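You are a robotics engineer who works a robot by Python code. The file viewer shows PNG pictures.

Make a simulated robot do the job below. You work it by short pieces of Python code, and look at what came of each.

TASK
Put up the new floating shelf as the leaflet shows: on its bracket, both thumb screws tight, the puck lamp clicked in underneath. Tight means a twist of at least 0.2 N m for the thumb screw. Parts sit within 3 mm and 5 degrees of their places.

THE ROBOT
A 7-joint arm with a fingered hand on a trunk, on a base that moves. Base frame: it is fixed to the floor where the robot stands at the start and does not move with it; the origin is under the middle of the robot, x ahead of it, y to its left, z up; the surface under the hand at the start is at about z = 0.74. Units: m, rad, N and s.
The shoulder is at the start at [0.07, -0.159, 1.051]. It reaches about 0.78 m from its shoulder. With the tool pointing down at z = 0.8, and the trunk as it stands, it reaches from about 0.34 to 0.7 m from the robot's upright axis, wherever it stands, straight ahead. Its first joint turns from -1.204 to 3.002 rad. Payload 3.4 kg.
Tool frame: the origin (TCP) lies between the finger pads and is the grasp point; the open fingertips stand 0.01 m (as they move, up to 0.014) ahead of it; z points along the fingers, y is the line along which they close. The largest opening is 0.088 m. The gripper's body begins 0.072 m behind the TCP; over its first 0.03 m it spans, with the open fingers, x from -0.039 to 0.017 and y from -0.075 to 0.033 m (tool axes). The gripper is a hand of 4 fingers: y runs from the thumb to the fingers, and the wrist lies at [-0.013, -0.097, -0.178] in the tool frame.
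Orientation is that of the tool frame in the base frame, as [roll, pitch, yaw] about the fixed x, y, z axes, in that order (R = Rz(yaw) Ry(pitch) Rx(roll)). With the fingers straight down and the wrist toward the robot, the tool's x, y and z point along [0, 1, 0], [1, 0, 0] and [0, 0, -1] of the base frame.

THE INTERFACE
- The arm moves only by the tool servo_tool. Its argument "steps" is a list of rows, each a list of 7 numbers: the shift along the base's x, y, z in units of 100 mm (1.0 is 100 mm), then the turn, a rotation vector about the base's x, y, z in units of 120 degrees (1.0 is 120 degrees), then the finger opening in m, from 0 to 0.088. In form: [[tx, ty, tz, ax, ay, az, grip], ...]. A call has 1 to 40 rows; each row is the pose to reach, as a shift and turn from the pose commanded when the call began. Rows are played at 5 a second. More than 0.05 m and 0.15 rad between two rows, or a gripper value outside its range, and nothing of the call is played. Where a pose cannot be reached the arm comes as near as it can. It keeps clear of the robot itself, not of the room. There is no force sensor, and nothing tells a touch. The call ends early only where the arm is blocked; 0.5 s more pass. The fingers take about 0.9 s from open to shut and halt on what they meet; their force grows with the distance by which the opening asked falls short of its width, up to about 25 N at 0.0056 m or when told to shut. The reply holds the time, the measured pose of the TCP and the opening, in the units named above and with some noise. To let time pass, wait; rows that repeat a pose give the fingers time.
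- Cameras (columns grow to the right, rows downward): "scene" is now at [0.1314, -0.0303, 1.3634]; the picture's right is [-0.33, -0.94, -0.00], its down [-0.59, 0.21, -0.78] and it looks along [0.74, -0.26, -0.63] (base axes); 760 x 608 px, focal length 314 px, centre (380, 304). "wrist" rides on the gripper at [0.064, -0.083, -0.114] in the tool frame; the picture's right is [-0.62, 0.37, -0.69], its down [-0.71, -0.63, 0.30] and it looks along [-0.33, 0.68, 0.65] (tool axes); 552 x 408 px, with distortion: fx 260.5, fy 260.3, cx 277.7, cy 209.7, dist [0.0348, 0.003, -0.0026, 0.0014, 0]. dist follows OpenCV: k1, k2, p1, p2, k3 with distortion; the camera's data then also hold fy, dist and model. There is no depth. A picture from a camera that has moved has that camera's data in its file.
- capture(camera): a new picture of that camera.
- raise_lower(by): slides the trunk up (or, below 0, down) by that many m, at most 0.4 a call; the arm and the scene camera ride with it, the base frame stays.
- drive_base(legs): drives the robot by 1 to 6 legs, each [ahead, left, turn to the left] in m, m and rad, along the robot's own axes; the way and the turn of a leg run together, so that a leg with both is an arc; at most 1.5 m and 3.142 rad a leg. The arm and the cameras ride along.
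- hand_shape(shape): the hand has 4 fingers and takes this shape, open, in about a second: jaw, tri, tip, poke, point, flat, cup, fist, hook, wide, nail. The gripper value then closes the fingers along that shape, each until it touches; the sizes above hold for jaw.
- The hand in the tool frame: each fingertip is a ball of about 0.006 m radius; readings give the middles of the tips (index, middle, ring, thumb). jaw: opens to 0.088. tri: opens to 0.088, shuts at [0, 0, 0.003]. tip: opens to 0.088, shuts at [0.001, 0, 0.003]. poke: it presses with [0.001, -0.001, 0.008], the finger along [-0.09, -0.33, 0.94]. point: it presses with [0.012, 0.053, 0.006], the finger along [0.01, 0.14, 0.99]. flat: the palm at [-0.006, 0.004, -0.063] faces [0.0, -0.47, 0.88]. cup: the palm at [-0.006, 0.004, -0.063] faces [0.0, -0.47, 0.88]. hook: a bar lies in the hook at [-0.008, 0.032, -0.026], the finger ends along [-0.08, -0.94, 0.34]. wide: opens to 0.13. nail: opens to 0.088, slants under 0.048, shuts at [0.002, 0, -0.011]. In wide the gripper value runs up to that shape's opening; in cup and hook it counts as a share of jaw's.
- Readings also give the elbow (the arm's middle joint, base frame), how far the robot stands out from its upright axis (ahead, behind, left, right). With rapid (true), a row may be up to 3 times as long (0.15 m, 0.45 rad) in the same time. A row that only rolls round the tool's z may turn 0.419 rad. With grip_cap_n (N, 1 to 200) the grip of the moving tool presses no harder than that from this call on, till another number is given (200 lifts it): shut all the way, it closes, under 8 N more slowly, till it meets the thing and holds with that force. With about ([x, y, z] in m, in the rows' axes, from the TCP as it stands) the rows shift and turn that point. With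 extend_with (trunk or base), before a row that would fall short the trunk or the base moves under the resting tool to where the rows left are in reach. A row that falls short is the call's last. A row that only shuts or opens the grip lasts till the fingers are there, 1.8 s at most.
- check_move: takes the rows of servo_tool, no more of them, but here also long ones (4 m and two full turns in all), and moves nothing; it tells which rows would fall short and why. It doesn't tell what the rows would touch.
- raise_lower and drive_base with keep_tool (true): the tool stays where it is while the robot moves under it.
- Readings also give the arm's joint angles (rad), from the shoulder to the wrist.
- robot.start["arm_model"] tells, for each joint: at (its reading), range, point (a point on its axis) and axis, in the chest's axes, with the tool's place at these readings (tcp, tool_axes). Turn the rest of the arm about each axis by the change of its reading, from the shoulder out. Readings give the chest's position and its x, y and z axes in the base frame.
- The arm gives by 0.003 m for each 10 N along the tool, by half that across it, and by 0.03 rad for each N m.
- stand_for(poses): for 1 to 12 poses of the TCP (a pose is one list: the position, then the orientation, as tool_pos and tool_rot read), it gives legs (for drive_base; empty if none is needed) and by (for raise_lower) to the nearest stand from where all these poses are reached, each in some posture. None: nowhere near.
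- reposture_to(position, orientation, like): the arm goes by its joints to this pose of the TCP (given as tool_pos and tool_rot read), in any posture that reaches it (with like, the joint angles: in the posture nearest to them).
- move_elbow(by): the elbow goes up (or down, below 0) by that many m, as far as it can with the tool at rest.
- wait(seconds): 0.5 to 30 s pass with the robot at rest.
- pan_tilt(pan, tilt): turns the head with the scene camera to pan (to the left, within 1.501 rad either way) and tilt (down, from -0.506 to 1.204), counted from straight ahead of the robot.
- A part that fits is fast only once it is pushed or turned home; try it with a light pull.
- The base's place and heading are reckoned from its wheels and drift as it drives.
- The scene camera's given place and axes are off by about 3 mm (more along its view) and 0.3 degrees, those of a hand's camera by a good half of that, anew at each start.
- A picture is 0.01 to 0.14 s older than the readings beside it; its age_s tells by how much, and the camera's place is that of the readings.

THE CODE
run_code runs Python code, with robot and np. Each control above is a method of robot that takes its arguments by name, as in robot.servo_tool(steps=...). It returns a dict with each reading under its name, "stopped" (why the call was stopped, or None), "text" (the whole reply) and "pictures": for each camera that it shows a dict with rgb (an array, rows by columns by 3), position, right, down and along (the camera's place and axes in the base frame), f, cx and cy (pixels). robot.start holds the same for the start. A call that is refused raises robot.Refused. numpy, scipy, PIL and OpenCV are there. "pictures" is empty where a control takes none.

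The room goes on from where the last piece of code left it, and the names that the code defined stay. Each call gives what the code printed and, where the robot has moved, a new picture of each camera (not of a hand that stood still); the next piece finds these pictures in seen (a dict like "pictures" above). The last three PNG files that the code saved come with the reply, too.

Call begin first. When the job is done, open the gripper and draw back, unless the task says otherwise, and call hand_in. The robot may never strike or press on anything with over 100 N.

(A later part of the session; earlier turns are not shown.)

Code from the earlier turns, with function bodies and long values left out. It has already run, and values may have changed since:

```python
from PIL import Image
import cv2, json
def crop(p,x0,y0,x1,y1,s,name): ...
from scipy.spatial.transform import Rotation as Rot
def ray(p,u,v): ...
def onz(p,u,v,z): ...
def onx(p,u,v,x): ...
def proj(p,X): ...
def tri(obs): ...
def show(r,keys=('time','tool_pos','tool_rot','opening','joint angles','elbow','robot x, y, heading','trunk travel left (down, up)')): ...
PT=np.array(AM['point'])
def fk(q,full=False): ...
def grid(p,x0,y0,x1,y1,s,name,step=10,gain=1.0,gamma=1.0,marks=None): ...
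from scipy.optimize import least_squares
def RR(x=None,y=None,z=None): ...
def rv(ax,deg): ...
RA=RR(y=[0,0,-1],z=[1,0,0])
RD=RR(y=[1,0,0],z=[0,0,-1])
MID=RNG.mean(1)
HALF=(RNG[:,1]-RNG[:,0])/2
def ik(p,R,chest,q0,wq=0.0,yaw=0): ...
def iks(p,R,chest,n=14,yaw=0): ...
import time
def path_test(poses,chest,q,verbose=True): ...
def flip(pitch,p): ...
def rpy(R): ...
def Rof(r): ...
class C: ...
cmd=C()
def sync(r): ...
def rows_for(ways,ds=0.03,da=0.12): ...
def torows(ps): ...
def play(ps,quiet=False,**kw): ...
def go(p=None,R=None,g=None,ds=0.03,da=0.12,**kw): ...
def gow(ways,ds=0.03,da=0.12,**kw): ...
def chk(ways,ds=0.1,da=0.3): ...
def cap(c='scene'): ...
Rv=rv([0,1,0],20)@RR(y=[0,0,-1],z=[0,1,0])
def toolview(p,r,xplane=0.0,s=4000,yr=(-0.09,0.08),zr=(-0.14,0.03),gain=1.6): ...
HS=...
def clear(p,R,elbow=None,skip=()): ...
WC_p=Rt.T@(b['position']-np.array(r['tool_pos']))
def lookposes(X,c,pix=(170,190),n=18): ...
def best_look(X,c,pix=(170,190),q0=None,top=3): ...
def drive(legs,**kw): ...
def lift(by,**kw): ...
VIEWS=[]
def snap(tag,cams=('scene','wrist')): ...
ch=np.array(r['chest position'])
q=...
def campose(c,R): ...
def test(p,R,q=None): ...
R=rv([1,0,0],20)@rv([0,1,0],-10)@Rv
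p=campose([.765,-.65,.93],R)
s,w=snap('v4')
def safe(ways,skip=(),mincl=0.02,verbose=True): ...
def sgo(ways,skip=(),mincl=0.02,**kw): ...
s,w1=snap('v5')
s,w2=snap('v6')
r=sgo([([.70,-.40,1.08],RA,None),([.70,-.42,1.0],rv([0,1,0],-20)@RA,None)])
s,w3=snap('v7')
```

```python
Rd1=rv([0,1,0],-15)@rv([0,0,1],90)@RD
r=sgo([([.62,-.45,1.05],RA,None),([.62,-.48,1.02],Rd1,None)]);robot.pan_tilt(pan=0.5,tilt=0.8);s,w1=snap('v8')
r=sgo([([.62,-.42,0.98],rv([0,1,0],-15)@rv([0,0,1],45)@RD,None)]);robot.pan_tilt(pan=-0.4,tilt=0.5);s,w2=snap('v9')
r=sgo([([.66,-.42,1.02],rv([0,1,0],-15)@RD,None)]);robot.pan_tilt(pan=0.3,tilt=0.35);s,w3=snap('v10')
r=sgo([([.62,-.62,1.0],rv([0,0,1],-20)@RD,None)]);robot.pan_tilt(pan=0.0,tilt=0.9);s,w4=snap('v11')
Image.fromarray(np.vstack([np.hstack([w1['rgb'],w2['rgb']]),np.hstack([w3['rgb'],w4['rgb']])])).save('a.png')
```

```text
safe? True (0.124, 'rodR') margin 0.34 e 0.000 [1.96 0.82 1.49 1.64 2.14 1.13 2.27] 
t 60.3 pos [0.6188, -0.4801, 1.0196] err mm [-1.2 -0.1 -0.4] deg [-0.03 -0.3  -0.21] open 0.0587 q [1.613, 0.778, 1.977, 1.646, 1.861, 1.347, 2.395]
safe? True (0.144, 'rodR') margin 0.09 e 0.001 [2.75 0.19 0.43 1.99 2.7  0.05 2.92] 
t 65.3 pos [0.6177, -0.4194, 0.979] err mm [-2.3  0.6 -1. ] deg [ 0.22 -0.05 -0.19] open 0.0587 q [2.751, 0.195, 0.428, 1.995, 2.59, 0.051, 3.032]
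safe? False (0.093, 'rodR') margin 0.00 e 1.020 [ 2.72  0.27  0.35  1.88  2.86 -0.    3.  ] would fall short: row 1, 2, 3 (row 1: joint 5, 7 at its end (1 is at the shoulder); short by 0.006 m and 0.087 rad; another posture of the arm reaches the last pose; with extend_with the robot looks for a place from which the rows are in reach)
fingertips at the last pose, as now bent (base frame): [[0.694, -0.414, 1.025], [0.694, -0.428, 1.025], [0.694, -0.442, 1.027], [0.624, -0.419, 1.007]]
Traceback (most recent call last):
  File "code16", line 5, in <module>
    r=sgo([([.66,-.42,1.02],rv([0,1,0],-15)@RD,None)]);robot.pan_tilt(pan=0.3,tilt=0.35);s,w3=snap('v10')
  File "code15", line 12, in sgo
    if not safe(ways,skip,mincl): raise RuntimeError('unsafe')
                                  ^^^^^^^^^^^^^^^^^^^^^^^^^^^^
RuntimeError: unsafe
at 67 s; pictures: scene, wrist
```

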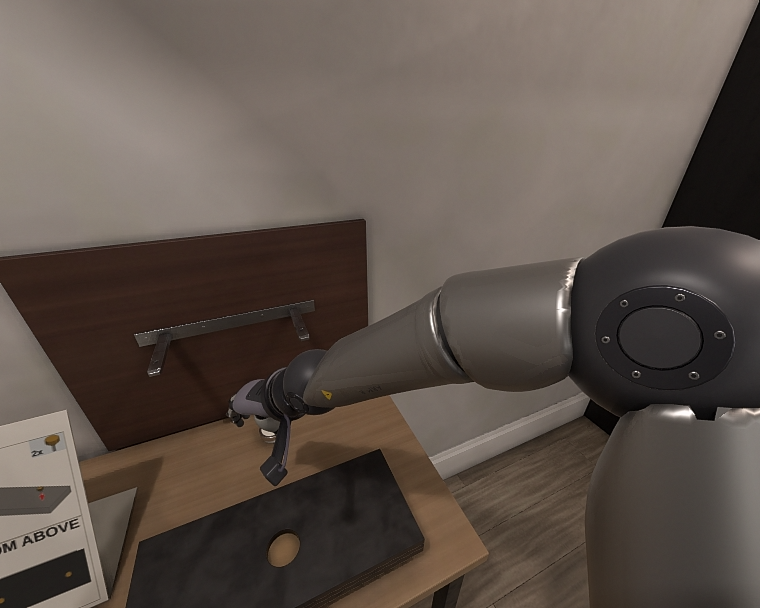

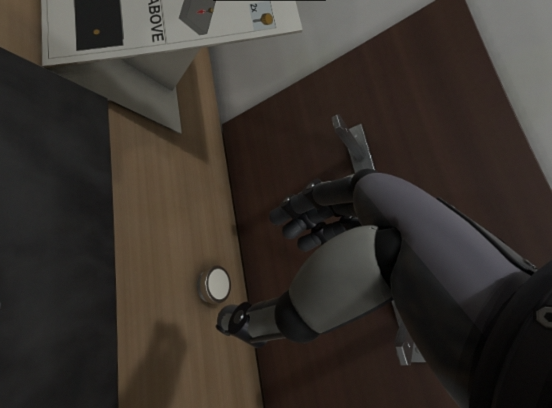

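```python
def RF(pitch,a): return rv([0,1,0],pitch)@RA@rv([0,0,1],-a)
r=sgo([([.62,-.48,1.02],Rd1,None),([.62,-.48,1.0],RF(50,-45),None),([.62,-.48,1.0],RF(55,0),None)]);robot.pan_tilt(pan=0.3,tilt=0.35);s,w1=snap('v10')
r=sgo([([.62,-.50,1.0],RF(60,45),None),([.62,-.52,1.0],RF(60,90),None)]);robot.pan_tilt(pan=0.0,tilt=0.9);s,w2=snap('v11')
r=sgo([([.64,-.50,1.0],RF(60,135),None),([.66,-.45,1.0],RF(70,180),None)]);robot.pan_tilt(pan=0.2,tilt=0.6);s,w3=snap('v12')
r=sgo([([.62,-.45,1.0],RF(90,180),None),([.62,-.62,0.98],rv([0,0,1],20)@RD,None)]);robot.pan_tilt(pan=0.1,tilt=0.7);s,w4=snap('v13')
Image.fromarray(np.vstack([np.hstack([w1['rgb'],w2['rgb']]),np.hstack([w3['rgb'],w4['rgb']])])).save('a.png')
```

```text
safe? True (0.115, 'rodR') margin 0.21 e 0.000 [2.17 0.46 1.21 1.48 2.13 1.58 0.91] 
t 72.4 pos [0.6198, -0.4787, 0.9997] err mm [-0.2  1.3 -0.3] deg [0.17 0.13 0.05] open 0.0587 q [2.269, 0.415, 1.066, 1.484, 2.244, 1.503, 0.867]
safe? True (0.117, 'rodR') margin 0.35 e 0.000 [ 2.47  0.3   0.85  1.85  1.67  1.55 -0.19] 
t 77.7 pos [0.6189, -0.5187, 1.0001] err mm [-1.1  1.3  0.1] deg [-0.08 -0.19 -0.1 ] open 0.0587 q [2.402, 0.349, 0.942, 1.85, 1.607, 1.641, -0.178]
safe? True (0.076, 'rodR') margin 0.45 e 0.000 [ 2.17  0.62  1.18  1.98  0.98  1.17 -1.6 ] 
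t 82.9 pos [0.6581, -0.449, 0.9985] err mm [-1.9  1.  -1.5] deg [-0.    0.03  0.01] open 0.0587 q [2.498, 0.426, 0.808, 1.983, 1.117, 0.894, -1.4]
safe? True (0.091, 'rodR') margin 0.26 e 0.000 [ 2.04  1.18  1.35  1.89  1.57  1.12 -2.75] 
t 87.0 pos [0.618, -0.6178, 0.9803] err mm [-2.   2.2  0.3] deg [-0.07 -0.31 -0.11] open 0.0587 q [2.527, 1.063, 0.763, 1.915, 1.74, 0.897, -2.742]
at 89 s; pictures: scene, wrist, a.png
```

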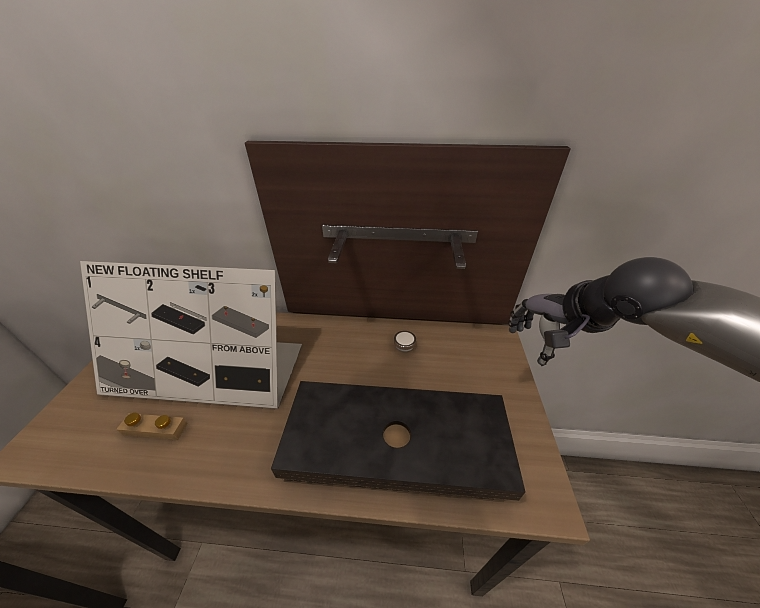

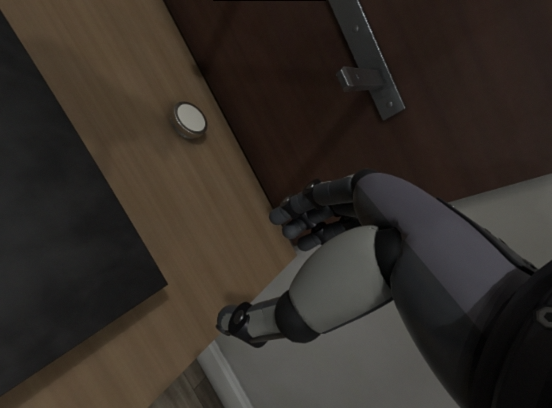

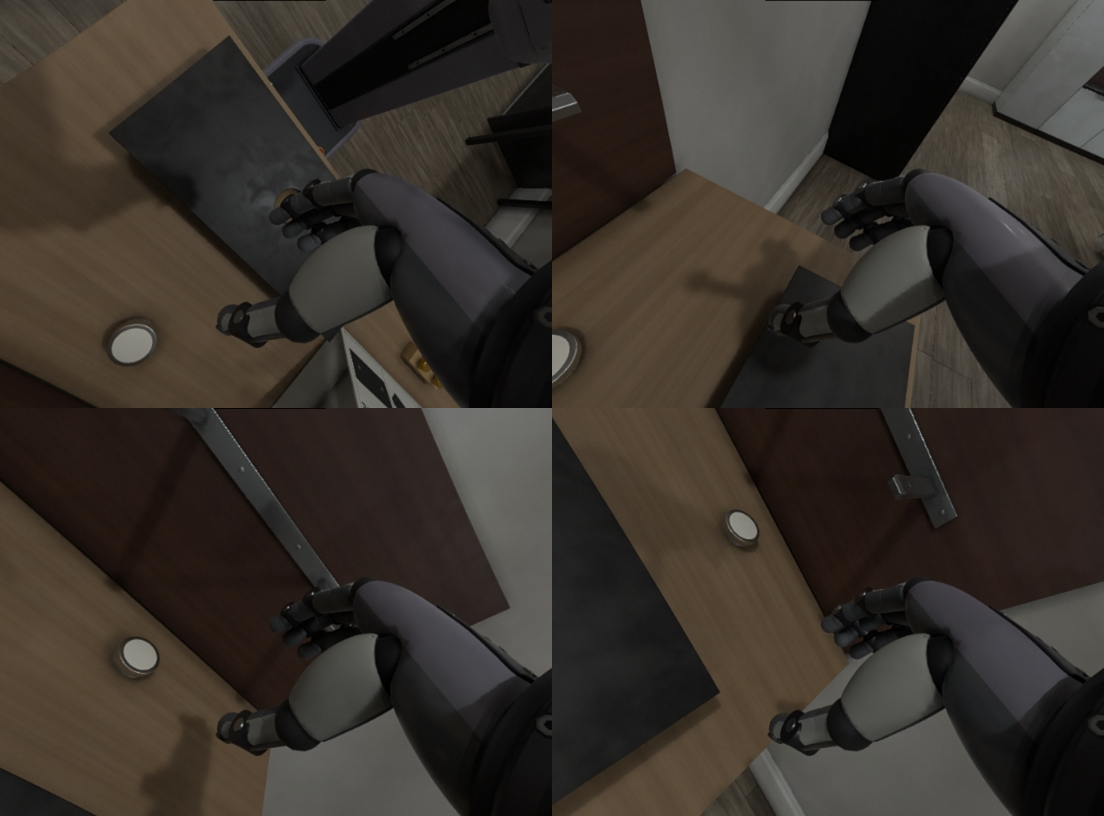

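```python
r=sgo([([.62,-.62,1.0],RF(60,180),None),([.66,-.66,1.15],RF(10,180),None)]);snap('v14')
r=lift(0.12);robot.pan_tilt(pan=0.0,tilt=0.8);snap('v15')
r=lift(-0.3);robot.pan_tilt(pan=0.1,tilt=0.55);snap('v16')
r=sgo([([.66,-.66,1.1],None,None)])
r=lift(-0.15);robot.pan_tilt(pan=0.1,tilt=0.35);snap('v17')
```

```text
safe? True (0.126, 'rodR') margin 0.16 e 0.000 [ 1.93  1.44  1.32  2.22 -0.49  0.85 -1.19] 
t 92.0 pos [0.6583, -0.6601, 1.1491] err mm [-1.7 -0.1 -0.9] deg [ 0.    0.04 -0.05] open 0.0587 q [2.45, 1.384, 0.763, 2.231, -0.501, 0.909, -1.101]
stopped: None | time=94.7 | tool_pos=[0.6581, -0.6597, 1.2694] | tool_rot=[1.746, 0.0, 1.569] | opening=0.0587 | joint angles=[2.45, 1.381, 0.768, 2.229, -0.492, 0.908, -1.108] | elbow=[0.2376, -0.8536, 1.2121] | robot x, y, heading=[0.1073, -0.4282, -0.003] | trunk travel left (down, up)=[-0.794, 0.046]
stopped: None | time=100.3 | tool_pos=[0.6581, -0.6603, 0.9708] | tool_rot=[1.746, 0.0, 1.57] | opening=0.0587 | joint angles=[2.4, 1.391, 0.817, 2.229, -0.499, 0.904, -1.115] | elbow=[0.2394, -0.8534, 0.9115] | robot x, y, heading=[0.1073, -0.4282, -0.003] | trunk travel left (down, up)=[-0.494, 0.346]
safe? True (0.109, 'shelf') margin 0.33 e 0.000 [ 2.14  1.31  1.51  2.05  0.05  0.74 -1.59] 
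t 103.5 pos [0.6595, -0.6585, 1.0994] err mm [-0.5  1.5 -0.6] deg [ 0.   -0.    0.06] open 0.0587 q [2.663, 1.251, 0.913, 2.058, -0.014, 0.745, -1.368]
stopped: None | time=106.0 | tool_pos=[0.6594, -0.6586, 0.9499] | tool_rot=[1.745, 0.0, 1.57] | opening=0.0587 | joint angles=[2.67, 1.25, 0.908, 2.054, -0.014, 0.744, -1.367] | elbow=[0.2406, -0.8457, 0.8128] | robot x, y, heading=[0.1073, -0.4282, -0.003] | trunk travel left (down, up)=[-0.344, 0.496]
at 108 s; pictures: scene, wrist
```

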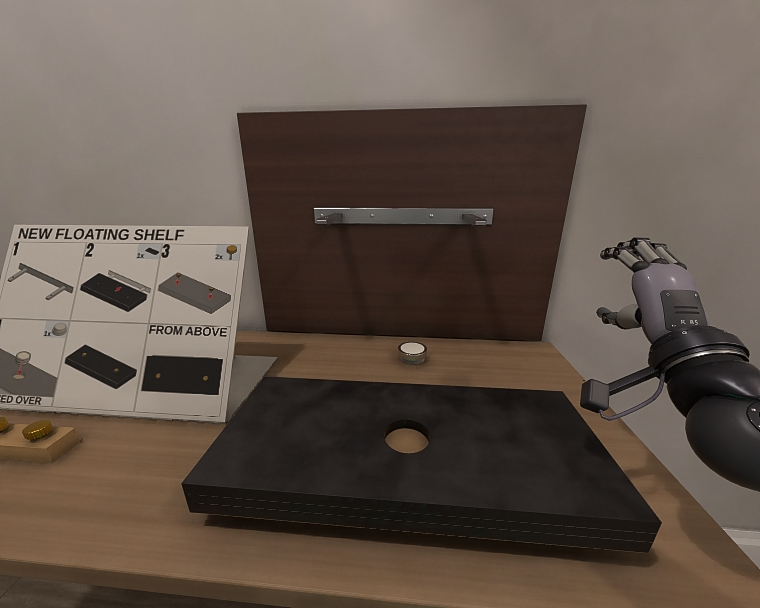

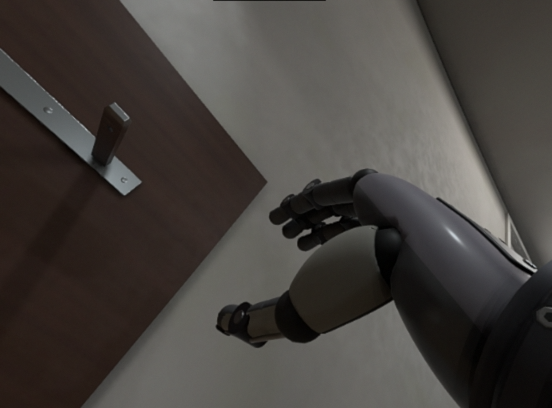

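```python
from scipy.ndimage import map_coordinates, gaussian_filter
COR={'scene':np.zeros(6),'wrist':np.zeros(6)}
def camM(v,cor=None):
    c=(COR if cor is None else cor)[v['cam']];R=np.stack([v['right'],v['down'],v['along']],1)
    if '_R' not in v: v['_R']=Rot.from_matrix(R).as_matrix()
    R=v['_R'];return np.array(v['position'])+R@c[:3],R@Rot.from_rotvec(c[3:]).as_matrix()
def pj(v,X,cor=None):
    o,R=camM(v,cor);c=(np.atleast_2d(X)-o)@R;z=np.maximum(c[:,2],1e-3);x=c[:,0]/z;y=c[:,1]/z
    if 'dist' in v:
        k1,k2,p1,p2,k3=v['dist'];r2=np.minimum(x*x+y*y,9);f=1+k1*r2+k2*r2*r2
        x,y=x*f+2*p1*x*y+p2*(r2+2*x*x),y*f+p1*(r2+2*y*y)+2*p2*x*y
    return np.stack([x*v['f']+v['cx'],y*v.get('fy',v['f'])+v['cy']],1)
def cv(v):
    o,R=camM(v);w=dict(v);w.update(position=o,right=R[:,0],down=R[:,1],along=R[:,2]);return w
HM=np.zeros((408,552),np.uint8)
cv2.fillPoly(HM,[np.array([(262,205),(300,175),(365,163),(440,190),(552,255),(552,408),(425,408),(388,308),(325,342),(255,355),(208,335),(210,300),(280,283),(290,255),(265,230)])],1);HM[:4]=1
def seg(a,b,n,m=0.04): s=np.linspace(m,1-m,n)[:,None];return np.array(a)*(1-s)+np.array(b)*s
def circ(c,r,n=24,R=np.eye(3)): t=np.linspace(0,2*np.pi,n,endpoint=False);return np.array(c)+np.stack([r*np.cos(t),r*np.sin(t),0*t],1)@R.T
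def rayhit(o,X,box):
    c,R,h=box;o2=R.T@(o-c);d=(X-o)@R;d=np.where(np.abs(d)<1e-9,1e-9,d)
    t1=(-h-o2)/d;t2=(h-o2)/d;tn=np.minimum(t1,t2).max(1);tf=np.maximum(t1,t2).min(1)
    return (tn<tf)&(tf>0)&(tn<0.995)
def armmask(v,X):
    r=v['r'];o=np.array(v['position']);R=Rof(r);c=np.array(r['tool_pos'])+HS[:,:3]@R.T;rad=HS[:,3]+0.004
    el=np.array(r['elbow']);sh=np.array(r['chest position'])+np.array(r['chest axes']).T@PT[1];w=c[6]
    ss=np.linspace(0,1,9)[:,None];c=np.vstack([c,w+(el-w)*ss,el+(sh-el)*ss]);rad=np.r_[rad,np.linspace(.04,.055,9),np.full(9,.062)]
    d=X-o;L=np.linalg.norm(d,axis=1);d=d/L[:,None];t=d@(c-o).T;dist2=((c-o)**2).sum(1)[None]-t*t
    return ((dist2<rad**2)&(t>0)&(t<L[:,None]+0.0)).any(1)
def measure(v,X,T,search,minG=2.0,pol=0):
    uv=pj(v,X);t=pj(v,X+T*1e-3)-uv;t/=np.linalg.norm(t,axis=1)[:,None]+1e-12;n=np.stack([-t[:,1],t[:,0]],1)
    if '_lin' not in v: v['_lin']=gaussian_filter(v['rgb'].astype(np.float32),(0.5,0.5,0))
    s=np.arange(-search-1,search+1.01,0.25);prof=0
    for a in (-2,-1,0,1,2):
        q=uv[:,None]+n[:,None]*s[None,:,None]+t[:,None]*a
        prof=prof+np.stack([map_coordinates(v['_lin'][...,c],[q[...,1],q[...,0]],order=1,mode='nearest') for c in range(3)],-1)/5
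    D=(prof[:,4:]-prof[:,:-4]);g=np.linalg.norm(D,axis=2)/np.sqrt(3);s2=s[2:-2]
    if pol: g=g*(np.sign(D.sum(2))==pol)
    i=g.argmax(1);off=np.zeros(len(X));G=g.max(1)
    for k in range(len(X)):
        lo,hi=max(0,i[k]-5),min(len(s2),i[k]+6);w=np.maximum(g[k,lo:hi]-0.5*G[k],0);off[k]=(w*s2[lo:hi]).sum()/max(w.sum(),1e-9)
    ok=(G>minG)&(i>1)&(i<len(s2)-2)
    return uv+n*off[:,None],n,ok
def collect(views,E,boxes,search,minG=2.0,hm=None):
    obs=[]
    for v in views:
        o,R=camM(v);H,Wd=v['rgb'].shape[:2]
        for k,X in E.items():
            T=np.gradient(X,axis=0) if not k.startswith('o') else np.roll(X,-1,0)-np.roll(X,1,0)
            T=T/np.linalg.norm(T,axis=1)[:,None];uv=pj(v,X)
            ok=((X-o)@R[:,2]>0.03)&(uv[:,0]>6)&(uv[:,0]<Wd-7)&(uv[:,1]>6)&(uv[:,1]<H-7)
            for b in boxes: ok&=~rayhit(o,X,b)
            if not ok.any(): continue
            if v['cam']=='wrist': ok&=(HM if hm is None else hm)[np.clip(uv[:,1],0,H-1).astype(int),np.clip(uv[:,0],0,Wd-1).astype(int)]==0
            else: ok&=~armmask(v,X)
            idx=np.where(ok)[0]
            if not len(idx): continue
            m,n,g=measure(v,X[idx],T[idx],search,minG)
            if g.any(): obs.append((v,k,idx[g],m[g],n[g]))
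    return obs
PAR=dict(psi=0.013,zt=.74,tf=-.50,tr=-.345,px=0.918,py=-.39,pw=.33,pz=1.2,bx=-.004,by=0,bw=.18,bz1=1.029,bz0=.996,
         sx=.541,sy=-.415,spsi=.018,sL=.21,sW=.09,sz1=.804,sz0=.766,hx=-.008,hy=0,hr=.025,lx=.815,ly=-.421,lz=.766,lr=.02)
def model(P):
    R=rv([0,0,1],np.degrees(P['psi']));o=np.array([P['px'],P['py'],0]);F=lambda X:X@R.T+o;E={}
    E['tfront']=F(seg([P['tf'],P['tr'],P['zt']],[P['tf'],.7,P['zt']],30));E['tright']=F(seg([P['tf'],P['tr'],P['zt']],[0,P['tr'],P['zt']],20))
    w=P['pw'];E['pL']=F(seg([0,w,.76],[0,w,P['pz']],20));E['pR']=F(seg([0,-w,.76],[0,-w,P['pz']],20));E['pB']=F(seg([0,-w,P['zt']],[0,w,P['zt']],24))
    x,y,w=P['bx'],P['by'],P['bw']
    E['bT']=F(seg([x,y-w,P['bz1']],[x,y+w,P['bz1']],24));E['bB']=F(seg([x,y-w,P['bz0']],[x,y+w,P['bz0']],24))
    E['bL']=F(seg([x,y+w,P['bz0']],[x,y+w,P['bz1']],4,.25));E['bR']=F(seg([x,y-w,P['bz0']],[x,y-w,P['bz1']],4,.25))
    Rs=rv([0,0,1],np.degrees(P['spsi']));os_=np.array([P['sx'],P['sy'],0]);G=lambda X:X@Rs.T+os_;L,Wd=P['sL'],P['sW']
    cs=[(-Wd,L),(-Wd,-L),(Wd,-L),(Wd,L)]
    for i in range(4):
        a,b=cs[i],cs[(i+1)%4];n=24 if i%2==0 else 12
        E['sT%d'%i]=G(seg([*a,P['sz1']],[*b,P['sz1']],n));E['sB%d'%i]=G(seg([*a,P['sz0']],[*b,P['sz0']],n));E['sV%d'%i]=G(seg([*a,P['sz0']],[*a,P['sz1']],4,.25))
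    E['ohole']=G(circ([P['hx'],P['hy'],P['sz1']],P['hr']));E['olens']=circ([P['lx'],P['ly'],P['lz']],P['lr'],20)
    boxes=[(np.array([P['sx'],P['sy'],(P['sz0']+P['sz1'])/2]),Rs,np.array([Wd,L,(P['sz1']-P['sz0'])/2])-5e-4),(np.array([.67,.06,.88]),np.eye(3),np.array([.08,.22,.15]))]
    for s in (1,-1): boxes.append((F(np.array([-.07,s*.13,1.012])),R,np.array([.068,.014,.009])))
    return E,boxes
def overlay(v,E,name,s=2,gain=1.5,box=None):
    H,Wd=v['rgb'].shape[:2];box=box or (0,0,Wd,H)
    pts=np.vstack([pj(v,X) for X in E.values()]);pts=pts[(np.abs(pts)<2000).all(1)]
    grid(v,*box,s,name,step=20,gain=gain,gamma=.7,marks=pts)
print([(v['id'],v['cam'][0],v['tag']) for v in VIEWS])
E,B=model(PAR);overlay(VIEWS[-2],E,'a.png');overlay(VIEWS[9],E,'b.png')
```

```text
[(0, 's', 'v1'), (1, 'w', 'v1'), (2, 's', 'v2'), (3, 'w', 'v2'), (4, 's', 'v3'), (5, 'w', 'v3'), (6, 's', 'v4'), (7, 'w', 'v4'), (8, 's', 'v5'), (9, 'w', 'v5'), (10, 's', 'v6'), (11, 'w', 'v6'), (12, 's', 'v7'), (13, 'w', 'v7'), (14, 's', 'v8'), (15, 'w', 'v8'), (16, 's', 'v9'), (17, 'w', 'v9'), (18, 's', 'v10'), (19, 'w', 'v10'), (20, 's', 'v11'), (21, 'w', 'v11'), (22, 's', 'v12'), (23, 'w', 'v12'), (24, 's', 'v13'), (25, 'w', 'v13'), (26, 's', 'v14'), (27, 'w', 'v14'), (28, 's', 'v15'), (29, 'w', 'v15'), (30, 's', 'v16'), (31, 'w', 'v16'), (32, 's', 'v17'), (33, 'w', 'v17')]
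at 108 s; pictures: a.png, b.png
```

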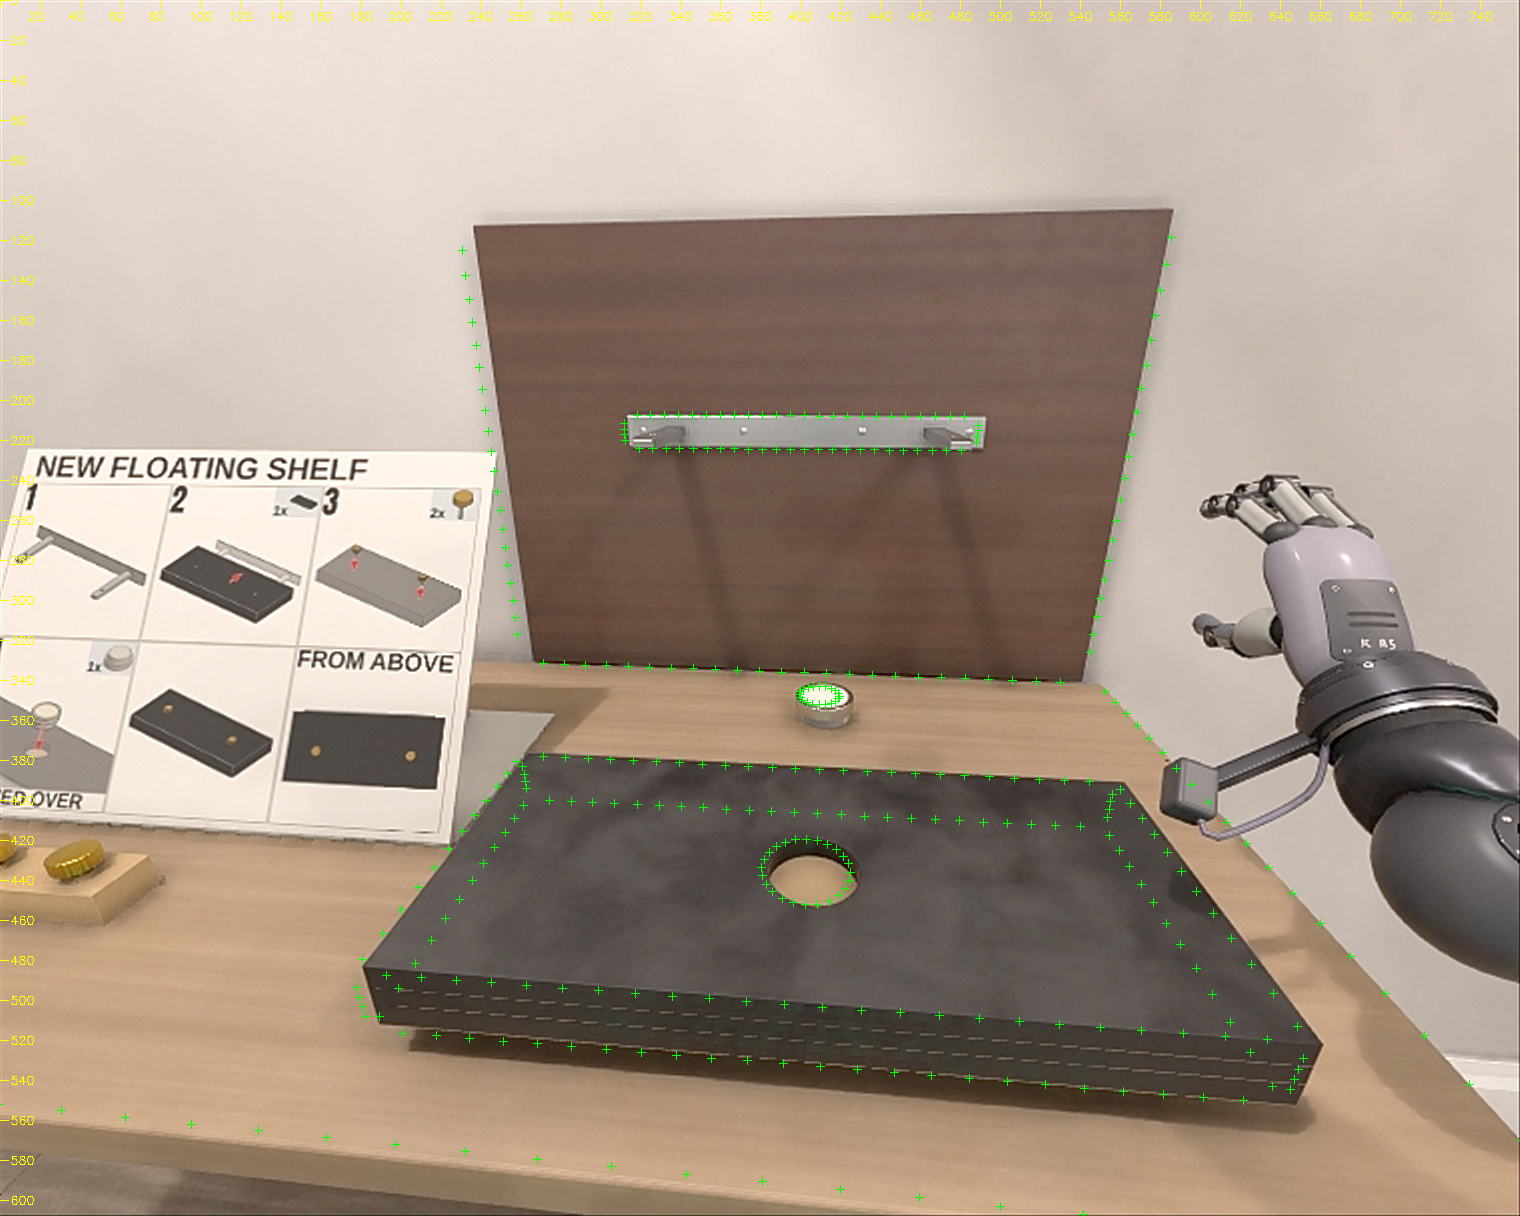

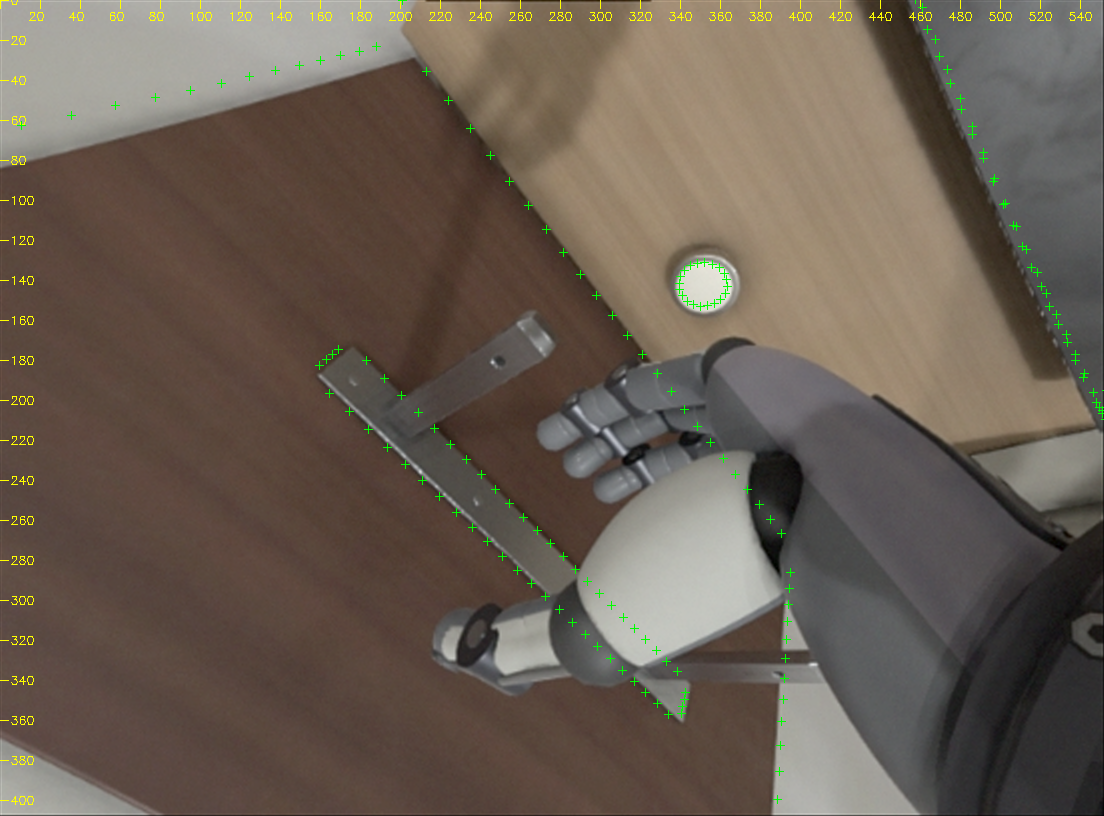

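```python
PAR.update(py=-.394,pw=.32,sy=-.419,ly=-.425,lr=.023,lx=.813)
def fit(views,P,free,modelf,searches=(6,4,2.5,2),fitcam=('scene','wrist'),drop=(),minG=2.0,verbose=True,hm=None,prior=None):
    P=dict(P)
    for s in searches:
        E,B=modelf(P);E={k:x for k,x in E.items() if not any(k.startswith(d) for d in drop)}
        obs=collect(views,E,B,s,minG,hm)
        byv={}
        for o in obs: byv.setdefault(o[0]['id'],[]).append(o)
        byv=[(l[0][0],[(o[1],o[2]) for o in l],np.vstack([o[3] for o in l]),np.vstack([o[4] for o in l])) for l in byv.values()]
        def unpack(x):
            Q=dict(P);Q.update(zip(free,x));cor=dict(COR)
            for i,c in enumerate(fitcam): cor[c]=x[len(free)+6*i:len(free)+6*i+6]
            return Q,cor
        def f(x):
            Q,cor=unpack(x);E,_=modelf(Q)
            res=[((pj(v,np.vstack([E[k][i] for k,i in ki]),cor)-m)*n).sum(1) for v,ki,m,n in byv]
            res+=[cor[c]/np.array([.01]*3+[.02]*3) for c in fitcam]
            if prior: res.append(np.array([(Q[k]-m)/sd for k,(m,sd) in prior.items()]))
            return np.concatenate(res)
        x0=np.r_[[P[k] for k in free],*[COR[c] for c in fitcam]]
        sol=least_squares(f,x0,loss='cauchy',f_scale=max(0.3,s/6),x_scale=1e-3,max_nfev=15)
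        P,cor=unpack(sol.x);COR.update(cor)
        if verbose: print('search',s,'n',len(sol.fun),'med|r| %.3f'%np.median(np.abs(sol.fun)))
    J=sol.jac;sd=np.sqrt(np.diag(np.linalg.pinv(J.T@J)))*0.3
    if verbose: print({k:(round(float(P[k]),4),round(float(s),4)) for k,s in zip(free,sd)})
    return P,obs
t=time.time()
use=[v for v in VIEWS if v['cam']=='wrist' or v['id'] in (2,14,16,18,20,22,24,28,30,32)]
PAR,obs=fit(use,PAR,[k for k in PAR if k!='pz'],model,drop=('sB',))
print(time.time()-t);print({k:(v[:3]*1000,np.degrees(v[3:])) for k,v in COR.items()})
def report(obs,P,modelf):
    E,_=modelf(P);d={}
    for v,k,i,m,n in obs:
        r_=((pj(v,E[k][i])-m)*n).sum(1);d.setdefault(v['id'],[]).append('%s:%.1f(%d)'%(k,np.median(r_),len(i)))
    for k,l in d.items(): print(k,VIEWS[k]['cam'][0],' '.join(l))
report(obs,PAR,model)
```

```text
search 6 n 3510 med|r| 0.199
search 4 n 3660 med|r| 0.196
search 2.5 n 2318 med|r| 0.154
search 2 n 2321 med|r| 0.144
code20:25: RuntimeWarning: invalid value encountered in sqrt
  J=sol.jac;sd=np.sqrt(np.diag(np.linalg.pinv(J.T@J)))*0.3
{'psi': (0.0178, 0.0002), 'zt': (0.7354, 0.0002), 'tf': (-0.5023, 0.0002), 'tr': (-0.3411, 0.0002), 'px': (0.9176, 0.0002), 'py': (-0.3883, 0.0001), 'pw': (0.3196, 0.0001), 'bx': (-0.004, 0.0003), 'by': (0.0001, 0.0001), 'bw': (0.1802, 0.0001), 'bz1': (1.0251, 0.0001), 'bz0': (0.9946, 0.0001), 'sx': (0.5449, 0.0001), 'sy': (-0.4084, 0.0003), 'spsi': (0.0173, 0.0003), 'sL': (0.2147, 0.0003), 'sW': (0.0901, 0.0001), 'sz1': (0.8016, 0.0002), 'sz0': (0.2375, 0.0898), 'hx': (-0.0184, nan), 'hy': (0.001, nan), 'hr': (0.0224, 0.0), 'lx': (0.8162, 0.0001), 'ly': (-0.4195, 0.0001), 'lz': (0.7633, 0.0001), 'lr': (0.0234, 0.0)}
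9.893669605255127
{'scene': (array([-0.9964,  1.8351,  4.3223]), array([-0.0342, -0.4415, -0.1785])), 'wrist': (array([-0.6306, -1.6134,  0.8543]), array([ 0.0328,  0.0603, -0.1377]))}
1 w tfront:0.3(8) tright:2.3(1) pL:-0.9(1) sT1:-0.1(8) sV1:2.1(4) sT2:0.1(20) sV3:0.0(2)
2 s tfront:-0.0(28) tright:-0.0(15) pL:0.0(13) pR:-0.0(18) pB:-0.0(24) bT:0.0(24) bB:-0.1(18) bL:0.1(4) bR:-0.0(4) sT0:0.0(23) olens:0.1(20)
3 w tfront:1.3(3) tright:0.8(2) sT1:0.1(7) sT2:-0.1(24) sV3:-0.5(2) olens:-0.1(20)
5 w tfront:2.1(1) sT2:0.0(16) sV3:-0.6(2) olens:-0.1(20)
7 w pL:-0.0(7) pB:1.4(7) sT2:0.7(13) sV3:0.6(2) olens:-0.6(14)
9 w pL:-0.6(6) pR:0.4(13) pB:0.8(12) bT:-0.2(15) bB:0.1(10) bL:-0.0(4) bR:0.7(4) sT2:-0.1(15) olens:-0.0(20)
11 w pL:-0.9(3) pB:0.7(13) bT:-0.1(19) bB:0.0(18) bL:-0.3(4) sT2:-0.5(4) olens:0.0(9)
13 w pL:-0.7(7) pB:0.4(12) bT:0.7(15) bB:0.6(14) bR:-0.2(4) olens:-0.1(20)
14 s tfront:0.1(30) tright:0.1(20) pL:0.3(12) pR:-0.0(4) pB:0.1(20) bT:0.1(24) bB:0.1(18) bL:0.2(4) bR:-0.0(4) sT0:-0.2(22) olens:0.1(20)
15 w pL:-0.3(3) pB:0.1(10) bT:-0.3(7) bB:-0.2(8) olens:-0.2(13)
16 s tfront:0.0(4) tright:-0.2(11) pL:-0.3(18) pR:-0.1(12) pB:0.1(9) bT:-0.0(24) bB:0.0(19) bL:-0.3(4) bR:-0.2(4) sT0:0.1(8) olens:0.4(1)
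17 w pL:-0.1(18) pB:-1.3(16) bT:-1.8(5) bB:-1.3(2) bL:0.5(1) olens:-0.4(17)
18 s tfront:0.2(3) tright:-0.3(9) pL:0.1(13) pR:-0.3(8) pB:0.0(18) bT:-0.2(15) bB:-0.1(13) bL:-0.1(4) olens:-0.0(20)
19 w tright:1.1(6) pB:0.0(5) olens:-0.1(20)
20 s tfront:-0.0(30) tright:0.1(17) pL:0.1(12) pR:-0.1(8) pB:-0.1(11) bT:0.3(19) bB:0.1(9) bL:0.1(4) bR:0.1(4) sT0:-0.0(21) olens:0.1(20)
21 w tright:-0.6(11) pR:0.5(11) pB:-0.1(7) olens:0.5(5)
22 s tfront:0.1(26) tright:-0.2(12) pL:0.1(13) pR:-0.1(14) pB:0.0(8) bT:0.1(24) bB:-0.0(18) bL:-0.1(4) bR:0.0(4) sT0:0.0(24) olens:0.0(11)
23 w tright:0.0(3) pR:0.2(2) pB:-0.1(19) bT:0.0(17) bB:-0.1(17) olens:-0.1(20)
24 s tfront:0.0(30) tright:0.1(18) pL:0.1(13) pR:0.0(15) pB:-0.0(24) bT:0.1(24) bB:-0.1(18) bL:0.1(4) bR:0.0(4) sT0:0.1(20) olens:0.1(20)
25 w tright:0.6(6) pR:0.3(3) pB:0.1(16) bT:0.4(9) bB:0.4(7) bR:0.1(4) olens:0.0(20)
27 w pR:0.8(8)
28 s tfront:-0.1(30) tright:0.2(20) pL:0.1(14) pR:0.1(20) pB:0.1(24) bT:-0.1(24) bB:0.0(19) bL:0.2(4) bR:0.1(4) sT0:0.1(23) olens:0.1(20)
29 w pR:-0.2(3)
30 s tfront:-0.2(25) tright:-0.5(6) pL:0.1(10) pR:-0.1(20) pB:-0.4(24) bT:0.0(24) bB:-0.2(17) bL:0.1(4) bR:-0.0(4) sT0:-0.2(24)
32 s tfront:-0.0(11) tright:-1.4(4) pL:0.1(8) pR:-0.2(18) bT:-0.3(24) bB:-0.2(18) bL:0.0(2) bR:-0.1(4) sT0:0.0(24) sV0:-0.0(1) sV1:0.0(2)
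at 108 s; pictures: none, as the robot has not moved
```

```python
PAR.update(sz0=.766,hx=-.008,hy=0,hr=.025,sL=.21,sy=-.413,sx=.544)
PAR,obs=fit(use,PAR,[k for k in PAR if k not in('pz','sz0')],model,drop=('sB',),searches=(5,3,2.5))
print({k:(v[:3]*1000,np.degrees(v[3:])) for k,v in COR.items()})
report([o for o in obs if o[0]['cam']=='wrist' or o[0]['id']>27],PAR,model)
```

```text
search 5 n 3562 med|r| 0.199
search 3 n 3566 med|r| 0.175
search 2.5 n 3568 med|r| 0.165
{'psi': (0.0169, 0.0002), 'zt': (0.7377, 0.0001), 'tf': (-0.5007, 0.0002), 'tr': (-0.3401, 0.0001), 'px': (0.9157, 0.0001), 'py': (-0.3884, 0.0001), 'pw': (0.3186, 0.0001), 'bx': (-0.0026, 0.0002), 'by': (0.0003, 0.0001), 'bw': (0.1799, 0.0001), 'bz1': (1.0256, 0.0001), 'bz0': (0.9951, 0.0001), 'sx': (0.5453, 0.0), 'sy': (-0.4147, 0.0001), 'spsi': (0.0169, 0.0002), 'sL': (0.2101, 0.0001), 'sW': (0.0901, 0.0), 'sz1': (0.8022, 0.0001), 'hx': (-0.0134, 0.0001), 'hy': (-0.0002, 0.0001), 'hr': (0.0228, 0.0001), 'lx': (0.8159, 0.0001), 'ly': (-0.4196, 0.0001), 'lz': (0.7637, 0.0001), 'lr': (0.0233, 0.0)}
{'scene': (array([-2.0184,  1.2416,  4.6527]), array([-0.0539, -0.364 , -0.1676])), 'wrist': (array([-1.6017, -1.1489,  0.0003]), array([ 0.0887,  0.2087, -0.1134]))}
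1 w tfront:-0.0(29) tright:-0.2(1) pL:-1.5(1) pB:-2.5(2) sT0:0.0(19) sT1:0.7(9) sV1:-0.2(4) sT2:0.0(19) sT3:-0.0(11) sV3:-0.1(4) ohole:0.0(20)
3 w tfront:-0.1(13) tright:1.7(6) sT0:0.6(10) sT1:1.5(7) sT2:-0.3(24) sV2:-0.6(4) sT3:-0.2(12) sV3:-0.8(4) ohole:-1.6(7) olens:-0.3(19)
5 w tfront:0.0(9) sT2:-0.1(16) sV2:-1.1(4) sT3:-0.1(11) sV3:-0.4(4) ohole:-0.9(7) olens:-0.1(20)
7 w tfront:0.2(8) pL:-1.0(7) pB:1.4(8) sT2:0.7(13) sT3:-0.1(12) sV3:0.5(4) olens:-0.3(15)
9 w pL:-0.7(5) pR:0.3(13) pB:0.8(12) bT:-0.3(15) bB:0.1(11) bL:0.1(4) bR:0.3(4) sT2:1.6(18) sV3:0.9(2) olens:-0.1(20)
11 w pL:-1.0(3) pB:0.8(13) bT:-0.3(19) bB:-0.1(18) bL:-0.3(4) sT2:1.1(3) sT3:-0.6(3) sV3:0.3(4) olens:0.1(10)
13 w pL:-0.6(7) pB:0.9(12) bT:0.8(15) bB:0.7(13) bR:-0.6(4) sT2:2.2(9) olens:-0.0(20)
15 w tfront:-0.0(10) pL:-0.7(3) pB:0.1(10) bT:-0.3(7) bB:-0.2(8) sT0:0.2(12) sT2:-0.1(21) sT3:0.3(12) ohole:-0.9(18) olens:-0.3(13)
17 w pL:0.0(18) pB:-1.1(16) bT:-1.8(5) bB:-1.3(1) bL:0.5(2) sT2:-1.3(17) sT3:-1.5(4) olens:-0.2(18)
19 w tfront:1.1(7) tright:0.6(6) pB:-0.2(5) sT0:-1.1(12) sT1:0.0(12) sT2:0.6(14) sV2:0.1(1) olens:-0.1(20)
21 w tfront:0.3(4) tright:-0.3(12) pR:1.1(11) pB:-0.3(7) sT0:-0.1(5) sT1:-0.2(4) sT2:-0.6(5) sV2:0.9(1) olens:0.9(5)
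23 w tright:0.4(3) pR:0.2(2) pB:0.1(19) bT:0.2(17) bB:0.1(17) sT2:0.3(4) olens:-0.2(20)
25 w tright:0.5(6) pR:-0.3(3) pB:0.1(16) bT:0.2(9) bB:0.2(7) bR:-0.1(4) sT1:0.2(8) sT2:-0.3(17) olens:-0.1(20)
27 w pR:0.7(8)
28 s tfront:-0.1(23) tright:0.1(20) pL:-0.0(14) pR:0.1(20) pB:0.1(24) bT:-0.1(24) bB:-0.0(19) bL:0.1(4) bR:0.0(4) sT0:0.2(21) sV0:-0.2(4) sT1:0.0(12) sV1:0.2(4) sT2:-0.0(24) sT3:-0.0(12) ohole:-0.2(24) olens:0.1(20)
29 w pR:-0.3(3)
30 s tfront:-0.1(25) tright:-0.1(14) pL:0.1(10) pR:-0.0(20) pB:-0.2(24) bT:0.1(24) bB:-0.1(17) bL:0.1(4) bR:-0.0(4) sT0:-0.2(24) sV0:-0.2(4) sT1:-0.2(8) sV1:-0.2(4) sT2:0.0(24) sT3:-0.0(12) ohole:0.3(24) olens:0.0(20)
31 w pR:0.1(17) bT:-0.3(8) bB:-0.5(8) bR:0.3(4)
32 s tfront:0.5(11) tright:-0.4(11) pL:0.1(8) pR:-0.1(20) pB:-0.5(24) bT:-0.2(24) bB:-0.1(18) bL:0.0(2) bR:-0.1(4) sT0:-0.1(24) sV0:-0.3(4) sT1:-0.5(9) sV1:-0.8(4) sT2:-0.2(24) sT3:-0.8(11) ohole:0.3(15) olens:0.1(20)
33 w pR:-0.3(18) bT:0.0(9) bB:-0.2(10) bR:0.1(4)
at 108 s; pictures: none, as the robot has not moved
```

```python
E,B=model(PAR);E={k:x for k,x in E.items() if not k.startswith('sB')}
wv=[v for v in VIEWS if v['cam']=='wrist']
obsw=collect(wv,E,B,3.5)
byv={}
for o in obsw: byv.setdefault(o[0]['id'],[]).append(o)
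D={i:(np.vstack([E[o[1]][o[2]] for o in l]),np.vstack([o[3] for o in l]),np.vstack([o[4] for o in l])) for i,l in byv.items()}
def f(x):
    out=[]
    for i,(X,m,n) in D.items():
        v=dict(VIEWS[i]);v['f']+=x[6];v['fy']+=x[7];v['cx']+=x[8];v['cy']+=x[9];v['dist']=v['dist']+np.r_[x[10:14],0]
        out.append(((pj(v,X,{'wrist':x[:6]})-m)*n).sum(1))
    return np.concatenate(out)
x0=np.r_[COR['wrist'],np.zeros(8)];print(np.median(abs(f(x0))))
s=least_squares(f,x0,loss='cauchy',f_scale=.5,x_scale='jac');print(np.median(abs(s.fun)),s.x)
for i,(X,m,n) in D.items():
    if len(X)<50: continue
    g=lambda x:np.r_[((pj(VIEWS[i],X,{'wrist':COR['wrist']+x})-m)*n).sum(1),x/np.array([.005]*3+[.02]*3)]
    s=least_squares(g,np.zeros(6),loss='cauchy',f_scale=.5,x_scale=1e-3);R=VIEWS[i]['_R']
    print(i,len(X),'%.2f->%.2f'%(np.median(abs(g(np.zeros(6)))),np.median(abs(s.fun))),(R@s.x[:3]*1000).round(1),np.degrees(R@s.x[3:]).round(2),VIEWS[i]['age_s'],
      (Rof(VIEWS[i]['r']).T@(VIEWS[i]['position']-np.array(VIEWS[i]['r']['tool_pos']))*1000).round(1))
```

```text
0.31039284040329523
0.30885150616741175 [-0.0013 -0.0013 -0.0023  0.0024  0.0037 -0.0022  1.6235  1.5456  0.2155 -0.3645  0.0007  0.002   0.0001  0.0003]
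1 122 0.20->0.21 [ 0.4 -1.  -0.8] [ 0.08  0.07 -0.  ] 0.035 [  64.1  -83.7 -114.3]
3 109 0.34->0.24 [ 0.  -0.5 -0.8] [0.03 0.07 0.17] 0.027 [  65.9  -84.5 -113.9]
5 71 0.28->0.11 [-2.  -0.9 -1. ] [ 0.15 -0.2  -0.09] 0.032 [  65.6  -84.  -112.9]
7 67 0.46->0.17 [-0.1 -0.1 -0.8] [ 0.17 -0.28  0.01] 0.048 [  64.4  -82.9 -113.8]
9 104 0.30->0.24 [-1.6 -1.3 -2.1] [ 0.12 -0.42  0.07] 0.044 [  62.6  -84.9 -113.1]
11 77 0.24->0.13 [-2.3 -0.3 -1.4] [ 0.02 -0.41  0.05] 0.026 [  63.   -83.8 -114.1]
13 80 0.81->0.14 [ 0.6 -0.4 -0.1] [ 0.08 -0.15  0.14] 0.04 [  64.1  -83.5 -113.7]
15 115 0.24->0.14 [-0.5  1.5 -0. ] [-0.05 -0.02 -0.04] 0.036 [  63.2  -82.9 -113.9]
17 81 1.08->0.06 [ 0.7 -1.3 -1.2] [0.05 0.19 0.12] 0.026 [  64.6  -81.6 -115.2]
19 76 0.53->0.14 [ 0.6  2.  -1.4] [-0.35 -0.04  0.1 ] 0.048 [  63.1  -83.4 -116.7]
21 52 0.33->0.12 [-1.6 -1.1 -0.7] [ 0.15 -0.17 -0.05] 0.028 [  65.   -84.4 -114.2]
23 81 0.18->0.06 [-0.1 -1.   0. ] [-0.02 -0.03  0.11] 0.038 [  65.7  -82.  -114.7]
25 90 0.16->0.07 [-0.7  0.1 -0.1] [-0.08 -0.1   0.03] 0.038 [  63.8  -82.3 -114.4]
at 108 s; pictures: none, as the robot has not moved
```

```python
for i in range(6):
    r=robot.wait(seconds=0.5);c=robot.capture(camera='wrist');b=c['pictures']['wrist']
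    print(r['time'],r['tool_pos'],r['tool_rot'],c.get('tool_pos'),b['position'],b['along'],r['joint angles'])
print(c['text'])
```

```text
108.2 [0.6594, -0.6587, 0.9494] [1.745, 0.0, 1.57] None [ 0.5326 -0.5941  0.8866] [ 0.7618 -0.3264  0.5597] [2.67, 1.25, 0.908, 2.056, -0.016, 0.744, -1.365]
108.7 [0.6608, -0.6614, 0.95] [1.745, 0.0, 1.57] None [ 0.5326 -0.5941  0.8865] [ 0.7618 -0.3264  0.5596] [2.67, 1.25, 0.908, 2.056, -0.016, 0.744, -1.365]
109.2 [0.6608, -0.6614, 0.95] [1.745, 0.0, 1.57] None [ 0.5326 -0.5941  0.8865] [ 0.7618 -0.3264  0.5596] [2.67, 1.25, 0.908, 2.056, -0.016, 0.744, -1.365]
109.7 [0.6608, -0.6614, 0.95] [1.745, 0.0, 1.57] None [ 0.5326 -0.5941  0.8865] [ 0.7618 -0.3264  0.5596] [2.67, 1.25, 0.908, 2.056, -0.016, 0.744, -1.365]
110.2 [0.6608, -0.6614, 0.95] [1.745, 0.0, 1.57] None [ 0.5326 -0.5941  0.8865] [ 0.7618 -0.3264  0.5596] [2.67, 1.25, 0.908, 2.056, -0.016, 0.744, -1.365]
110.8 [0.6608, -0.6614, 0.95] [1.745, 0.0, 1.57] None [ 0.5326 -0.5941  0.8865] [ 0.7618 -0.3264  0.5596] [2.67, 1.25, 0.908, 2.056, -0.016, 0.744, -1.365]
taken
at 111 s; pictures: scene, wrist
```

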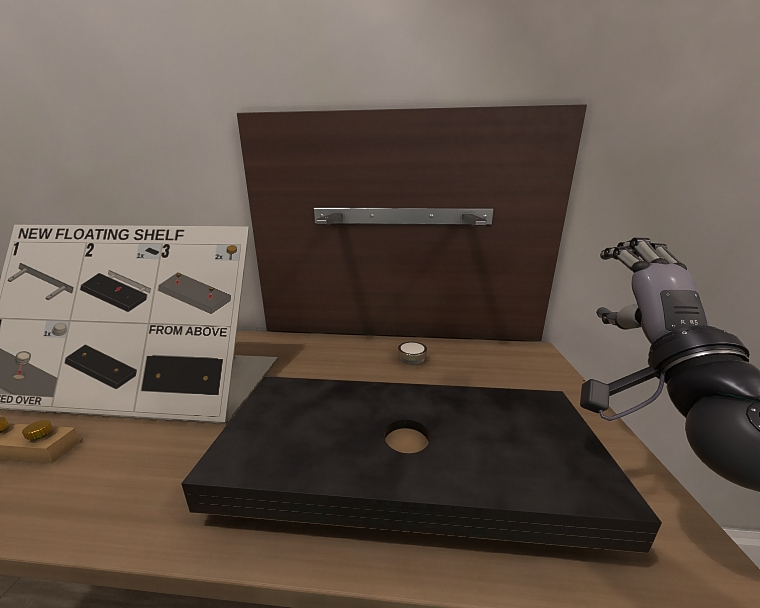

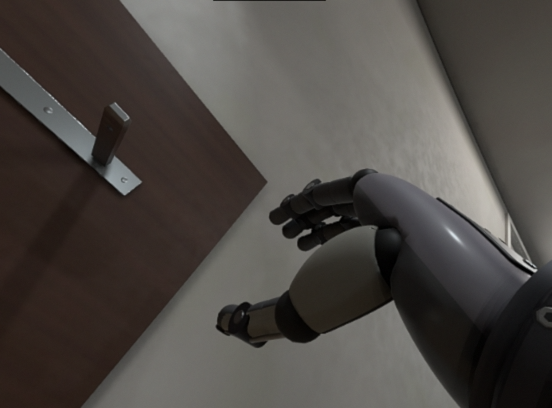

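```python
WC_p=np.mean([Rof(v['r']).T@(v['position']-np.array(v['r']['tool_pos'])) for v in wv],0)
WC_R=Rot.from_matrix([Rof(v['r']).T@np.stack([v['right'],v['down'],v['along']],1) for v in wv]).mean().as_matrix();print(WC_p)
def toolof(v):
    R=Rot.from_matrix(np.stack([v['right'],v['down'],v['along']],1)).as_matrix()@WC_R.T
    return np.array(v['position'])-R@WC_p,R
def rect(v,o,ea,eb,ar,br,s=8000,gain=2.0,gamma=0.7,step=0.01,lines=False,marks=()):
    """picture of the plane o+a*ea+b*eb; a runs right, b runs up"""
    a=np.arange(ar[0],ar[1],1/s);b=np.arange(br[1],br[0],-1/s);A,Bb=np.meshgrid(a,b)
    X=np.array(o)+A.reshape(-1,1)*np.array(ea)+Bb.reshape(-1,1)*np.array(eb)
    uv=pj(v,X).astype(np.float32).reshape(*A.shape,2)
    im=cv2.remap(v['rgb'],uv[...,0],uv[...,1],cv2.INTER_CUBIC);im=(np.clip(im/255.*gain,0,1)**gamma*255).astype(np.uint8)
    for t in np.arange(np.ceil(ar[0]/step),ar[1]/step)*step:
        c=int(round((t-ar[0])*s));cv2.line(im,(c,0),(c,im.shape[0] if lines else 8),(0,255,0),1);cv2.putText(im,'%d'%round(t*1000),(c+2,20),0,0.4,(255,255,0),1)
    for t in np.arange(np.ceil(br[0]/step),br[1]/step)*step:
        c=int(round((br[1]-t)*s));cv2.line(im,(0,c),(im.shape[1] if lines else 8,c),(0,255,0),1);cv2.putText(im,'%d'%round(t*1000),(10,c+4),0,0.4,(255,255,0),1)
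    for x,y in marks: cv2.drawMarker(im,(int(round((x-ar[0])*s)),int(round((br[1]-y)*s))),(255,0,0),cv2.MARKER_CROSS,11,1)
    return im
def save(im,n): Image.fromarray(im).save(n)
Rp=rv([0,0,1],np.degrees(PAR['psi']));ex,ey,ez=Rp.T;Op=np.array([PAR['px'],PAR['py'],0])
zt=1.0155
ims=[rect(VIEWS[i],Op+ey*y+ez*zt,ex,ey,(-.15,.005),(-.022,.022),s=7000) for i,y in ((9,-.13),(11,.13),(28,-.13),(28,.13))]
save(np.vstack(ims),'a.png')
Os=np.array([PAR['sx'],PAR['sy'],PAR['sz1']])
ims=[rect(VIEWS[i],Os+ex*.09,ey,ez,(-.215,-.08),(-.045,.005),s=7000,gain=4) for i in (7,3)]+[rect(VIEWS[i],Os+ex*.09,ey,ez,(.08,.215),(-.045,.005),s=7000,gain=3) for i in (7,)]+[rect(VIEWS[32],Os-ex*.09,ey,ez,(-.215,-.08),(-.045,.005),s=7000,gain=3)]
save(np.vstack([i[:,:940] for i in ims]),'b.png')
ims=[rect(VIEWS[i],Op+ey*y+ez*1.0104-ex*.13,-ey,ez,(-.03,.03),(-.025,.025),s=9000,step=.005) for i,y in ((13,-.13),(13,.13),(33,-.13),(25,-.13),(32,-.13),(32,.13))]
save(np.vstack([np.hstack(ims[:2]),np.hstack(ims[2:4]),np.hstack(ims[4:])]),'c.png')
```

```text
[ 0.0645 -0.0833 -0.1141]
at 111 s; pictures: a.png, b.png, c.png
```

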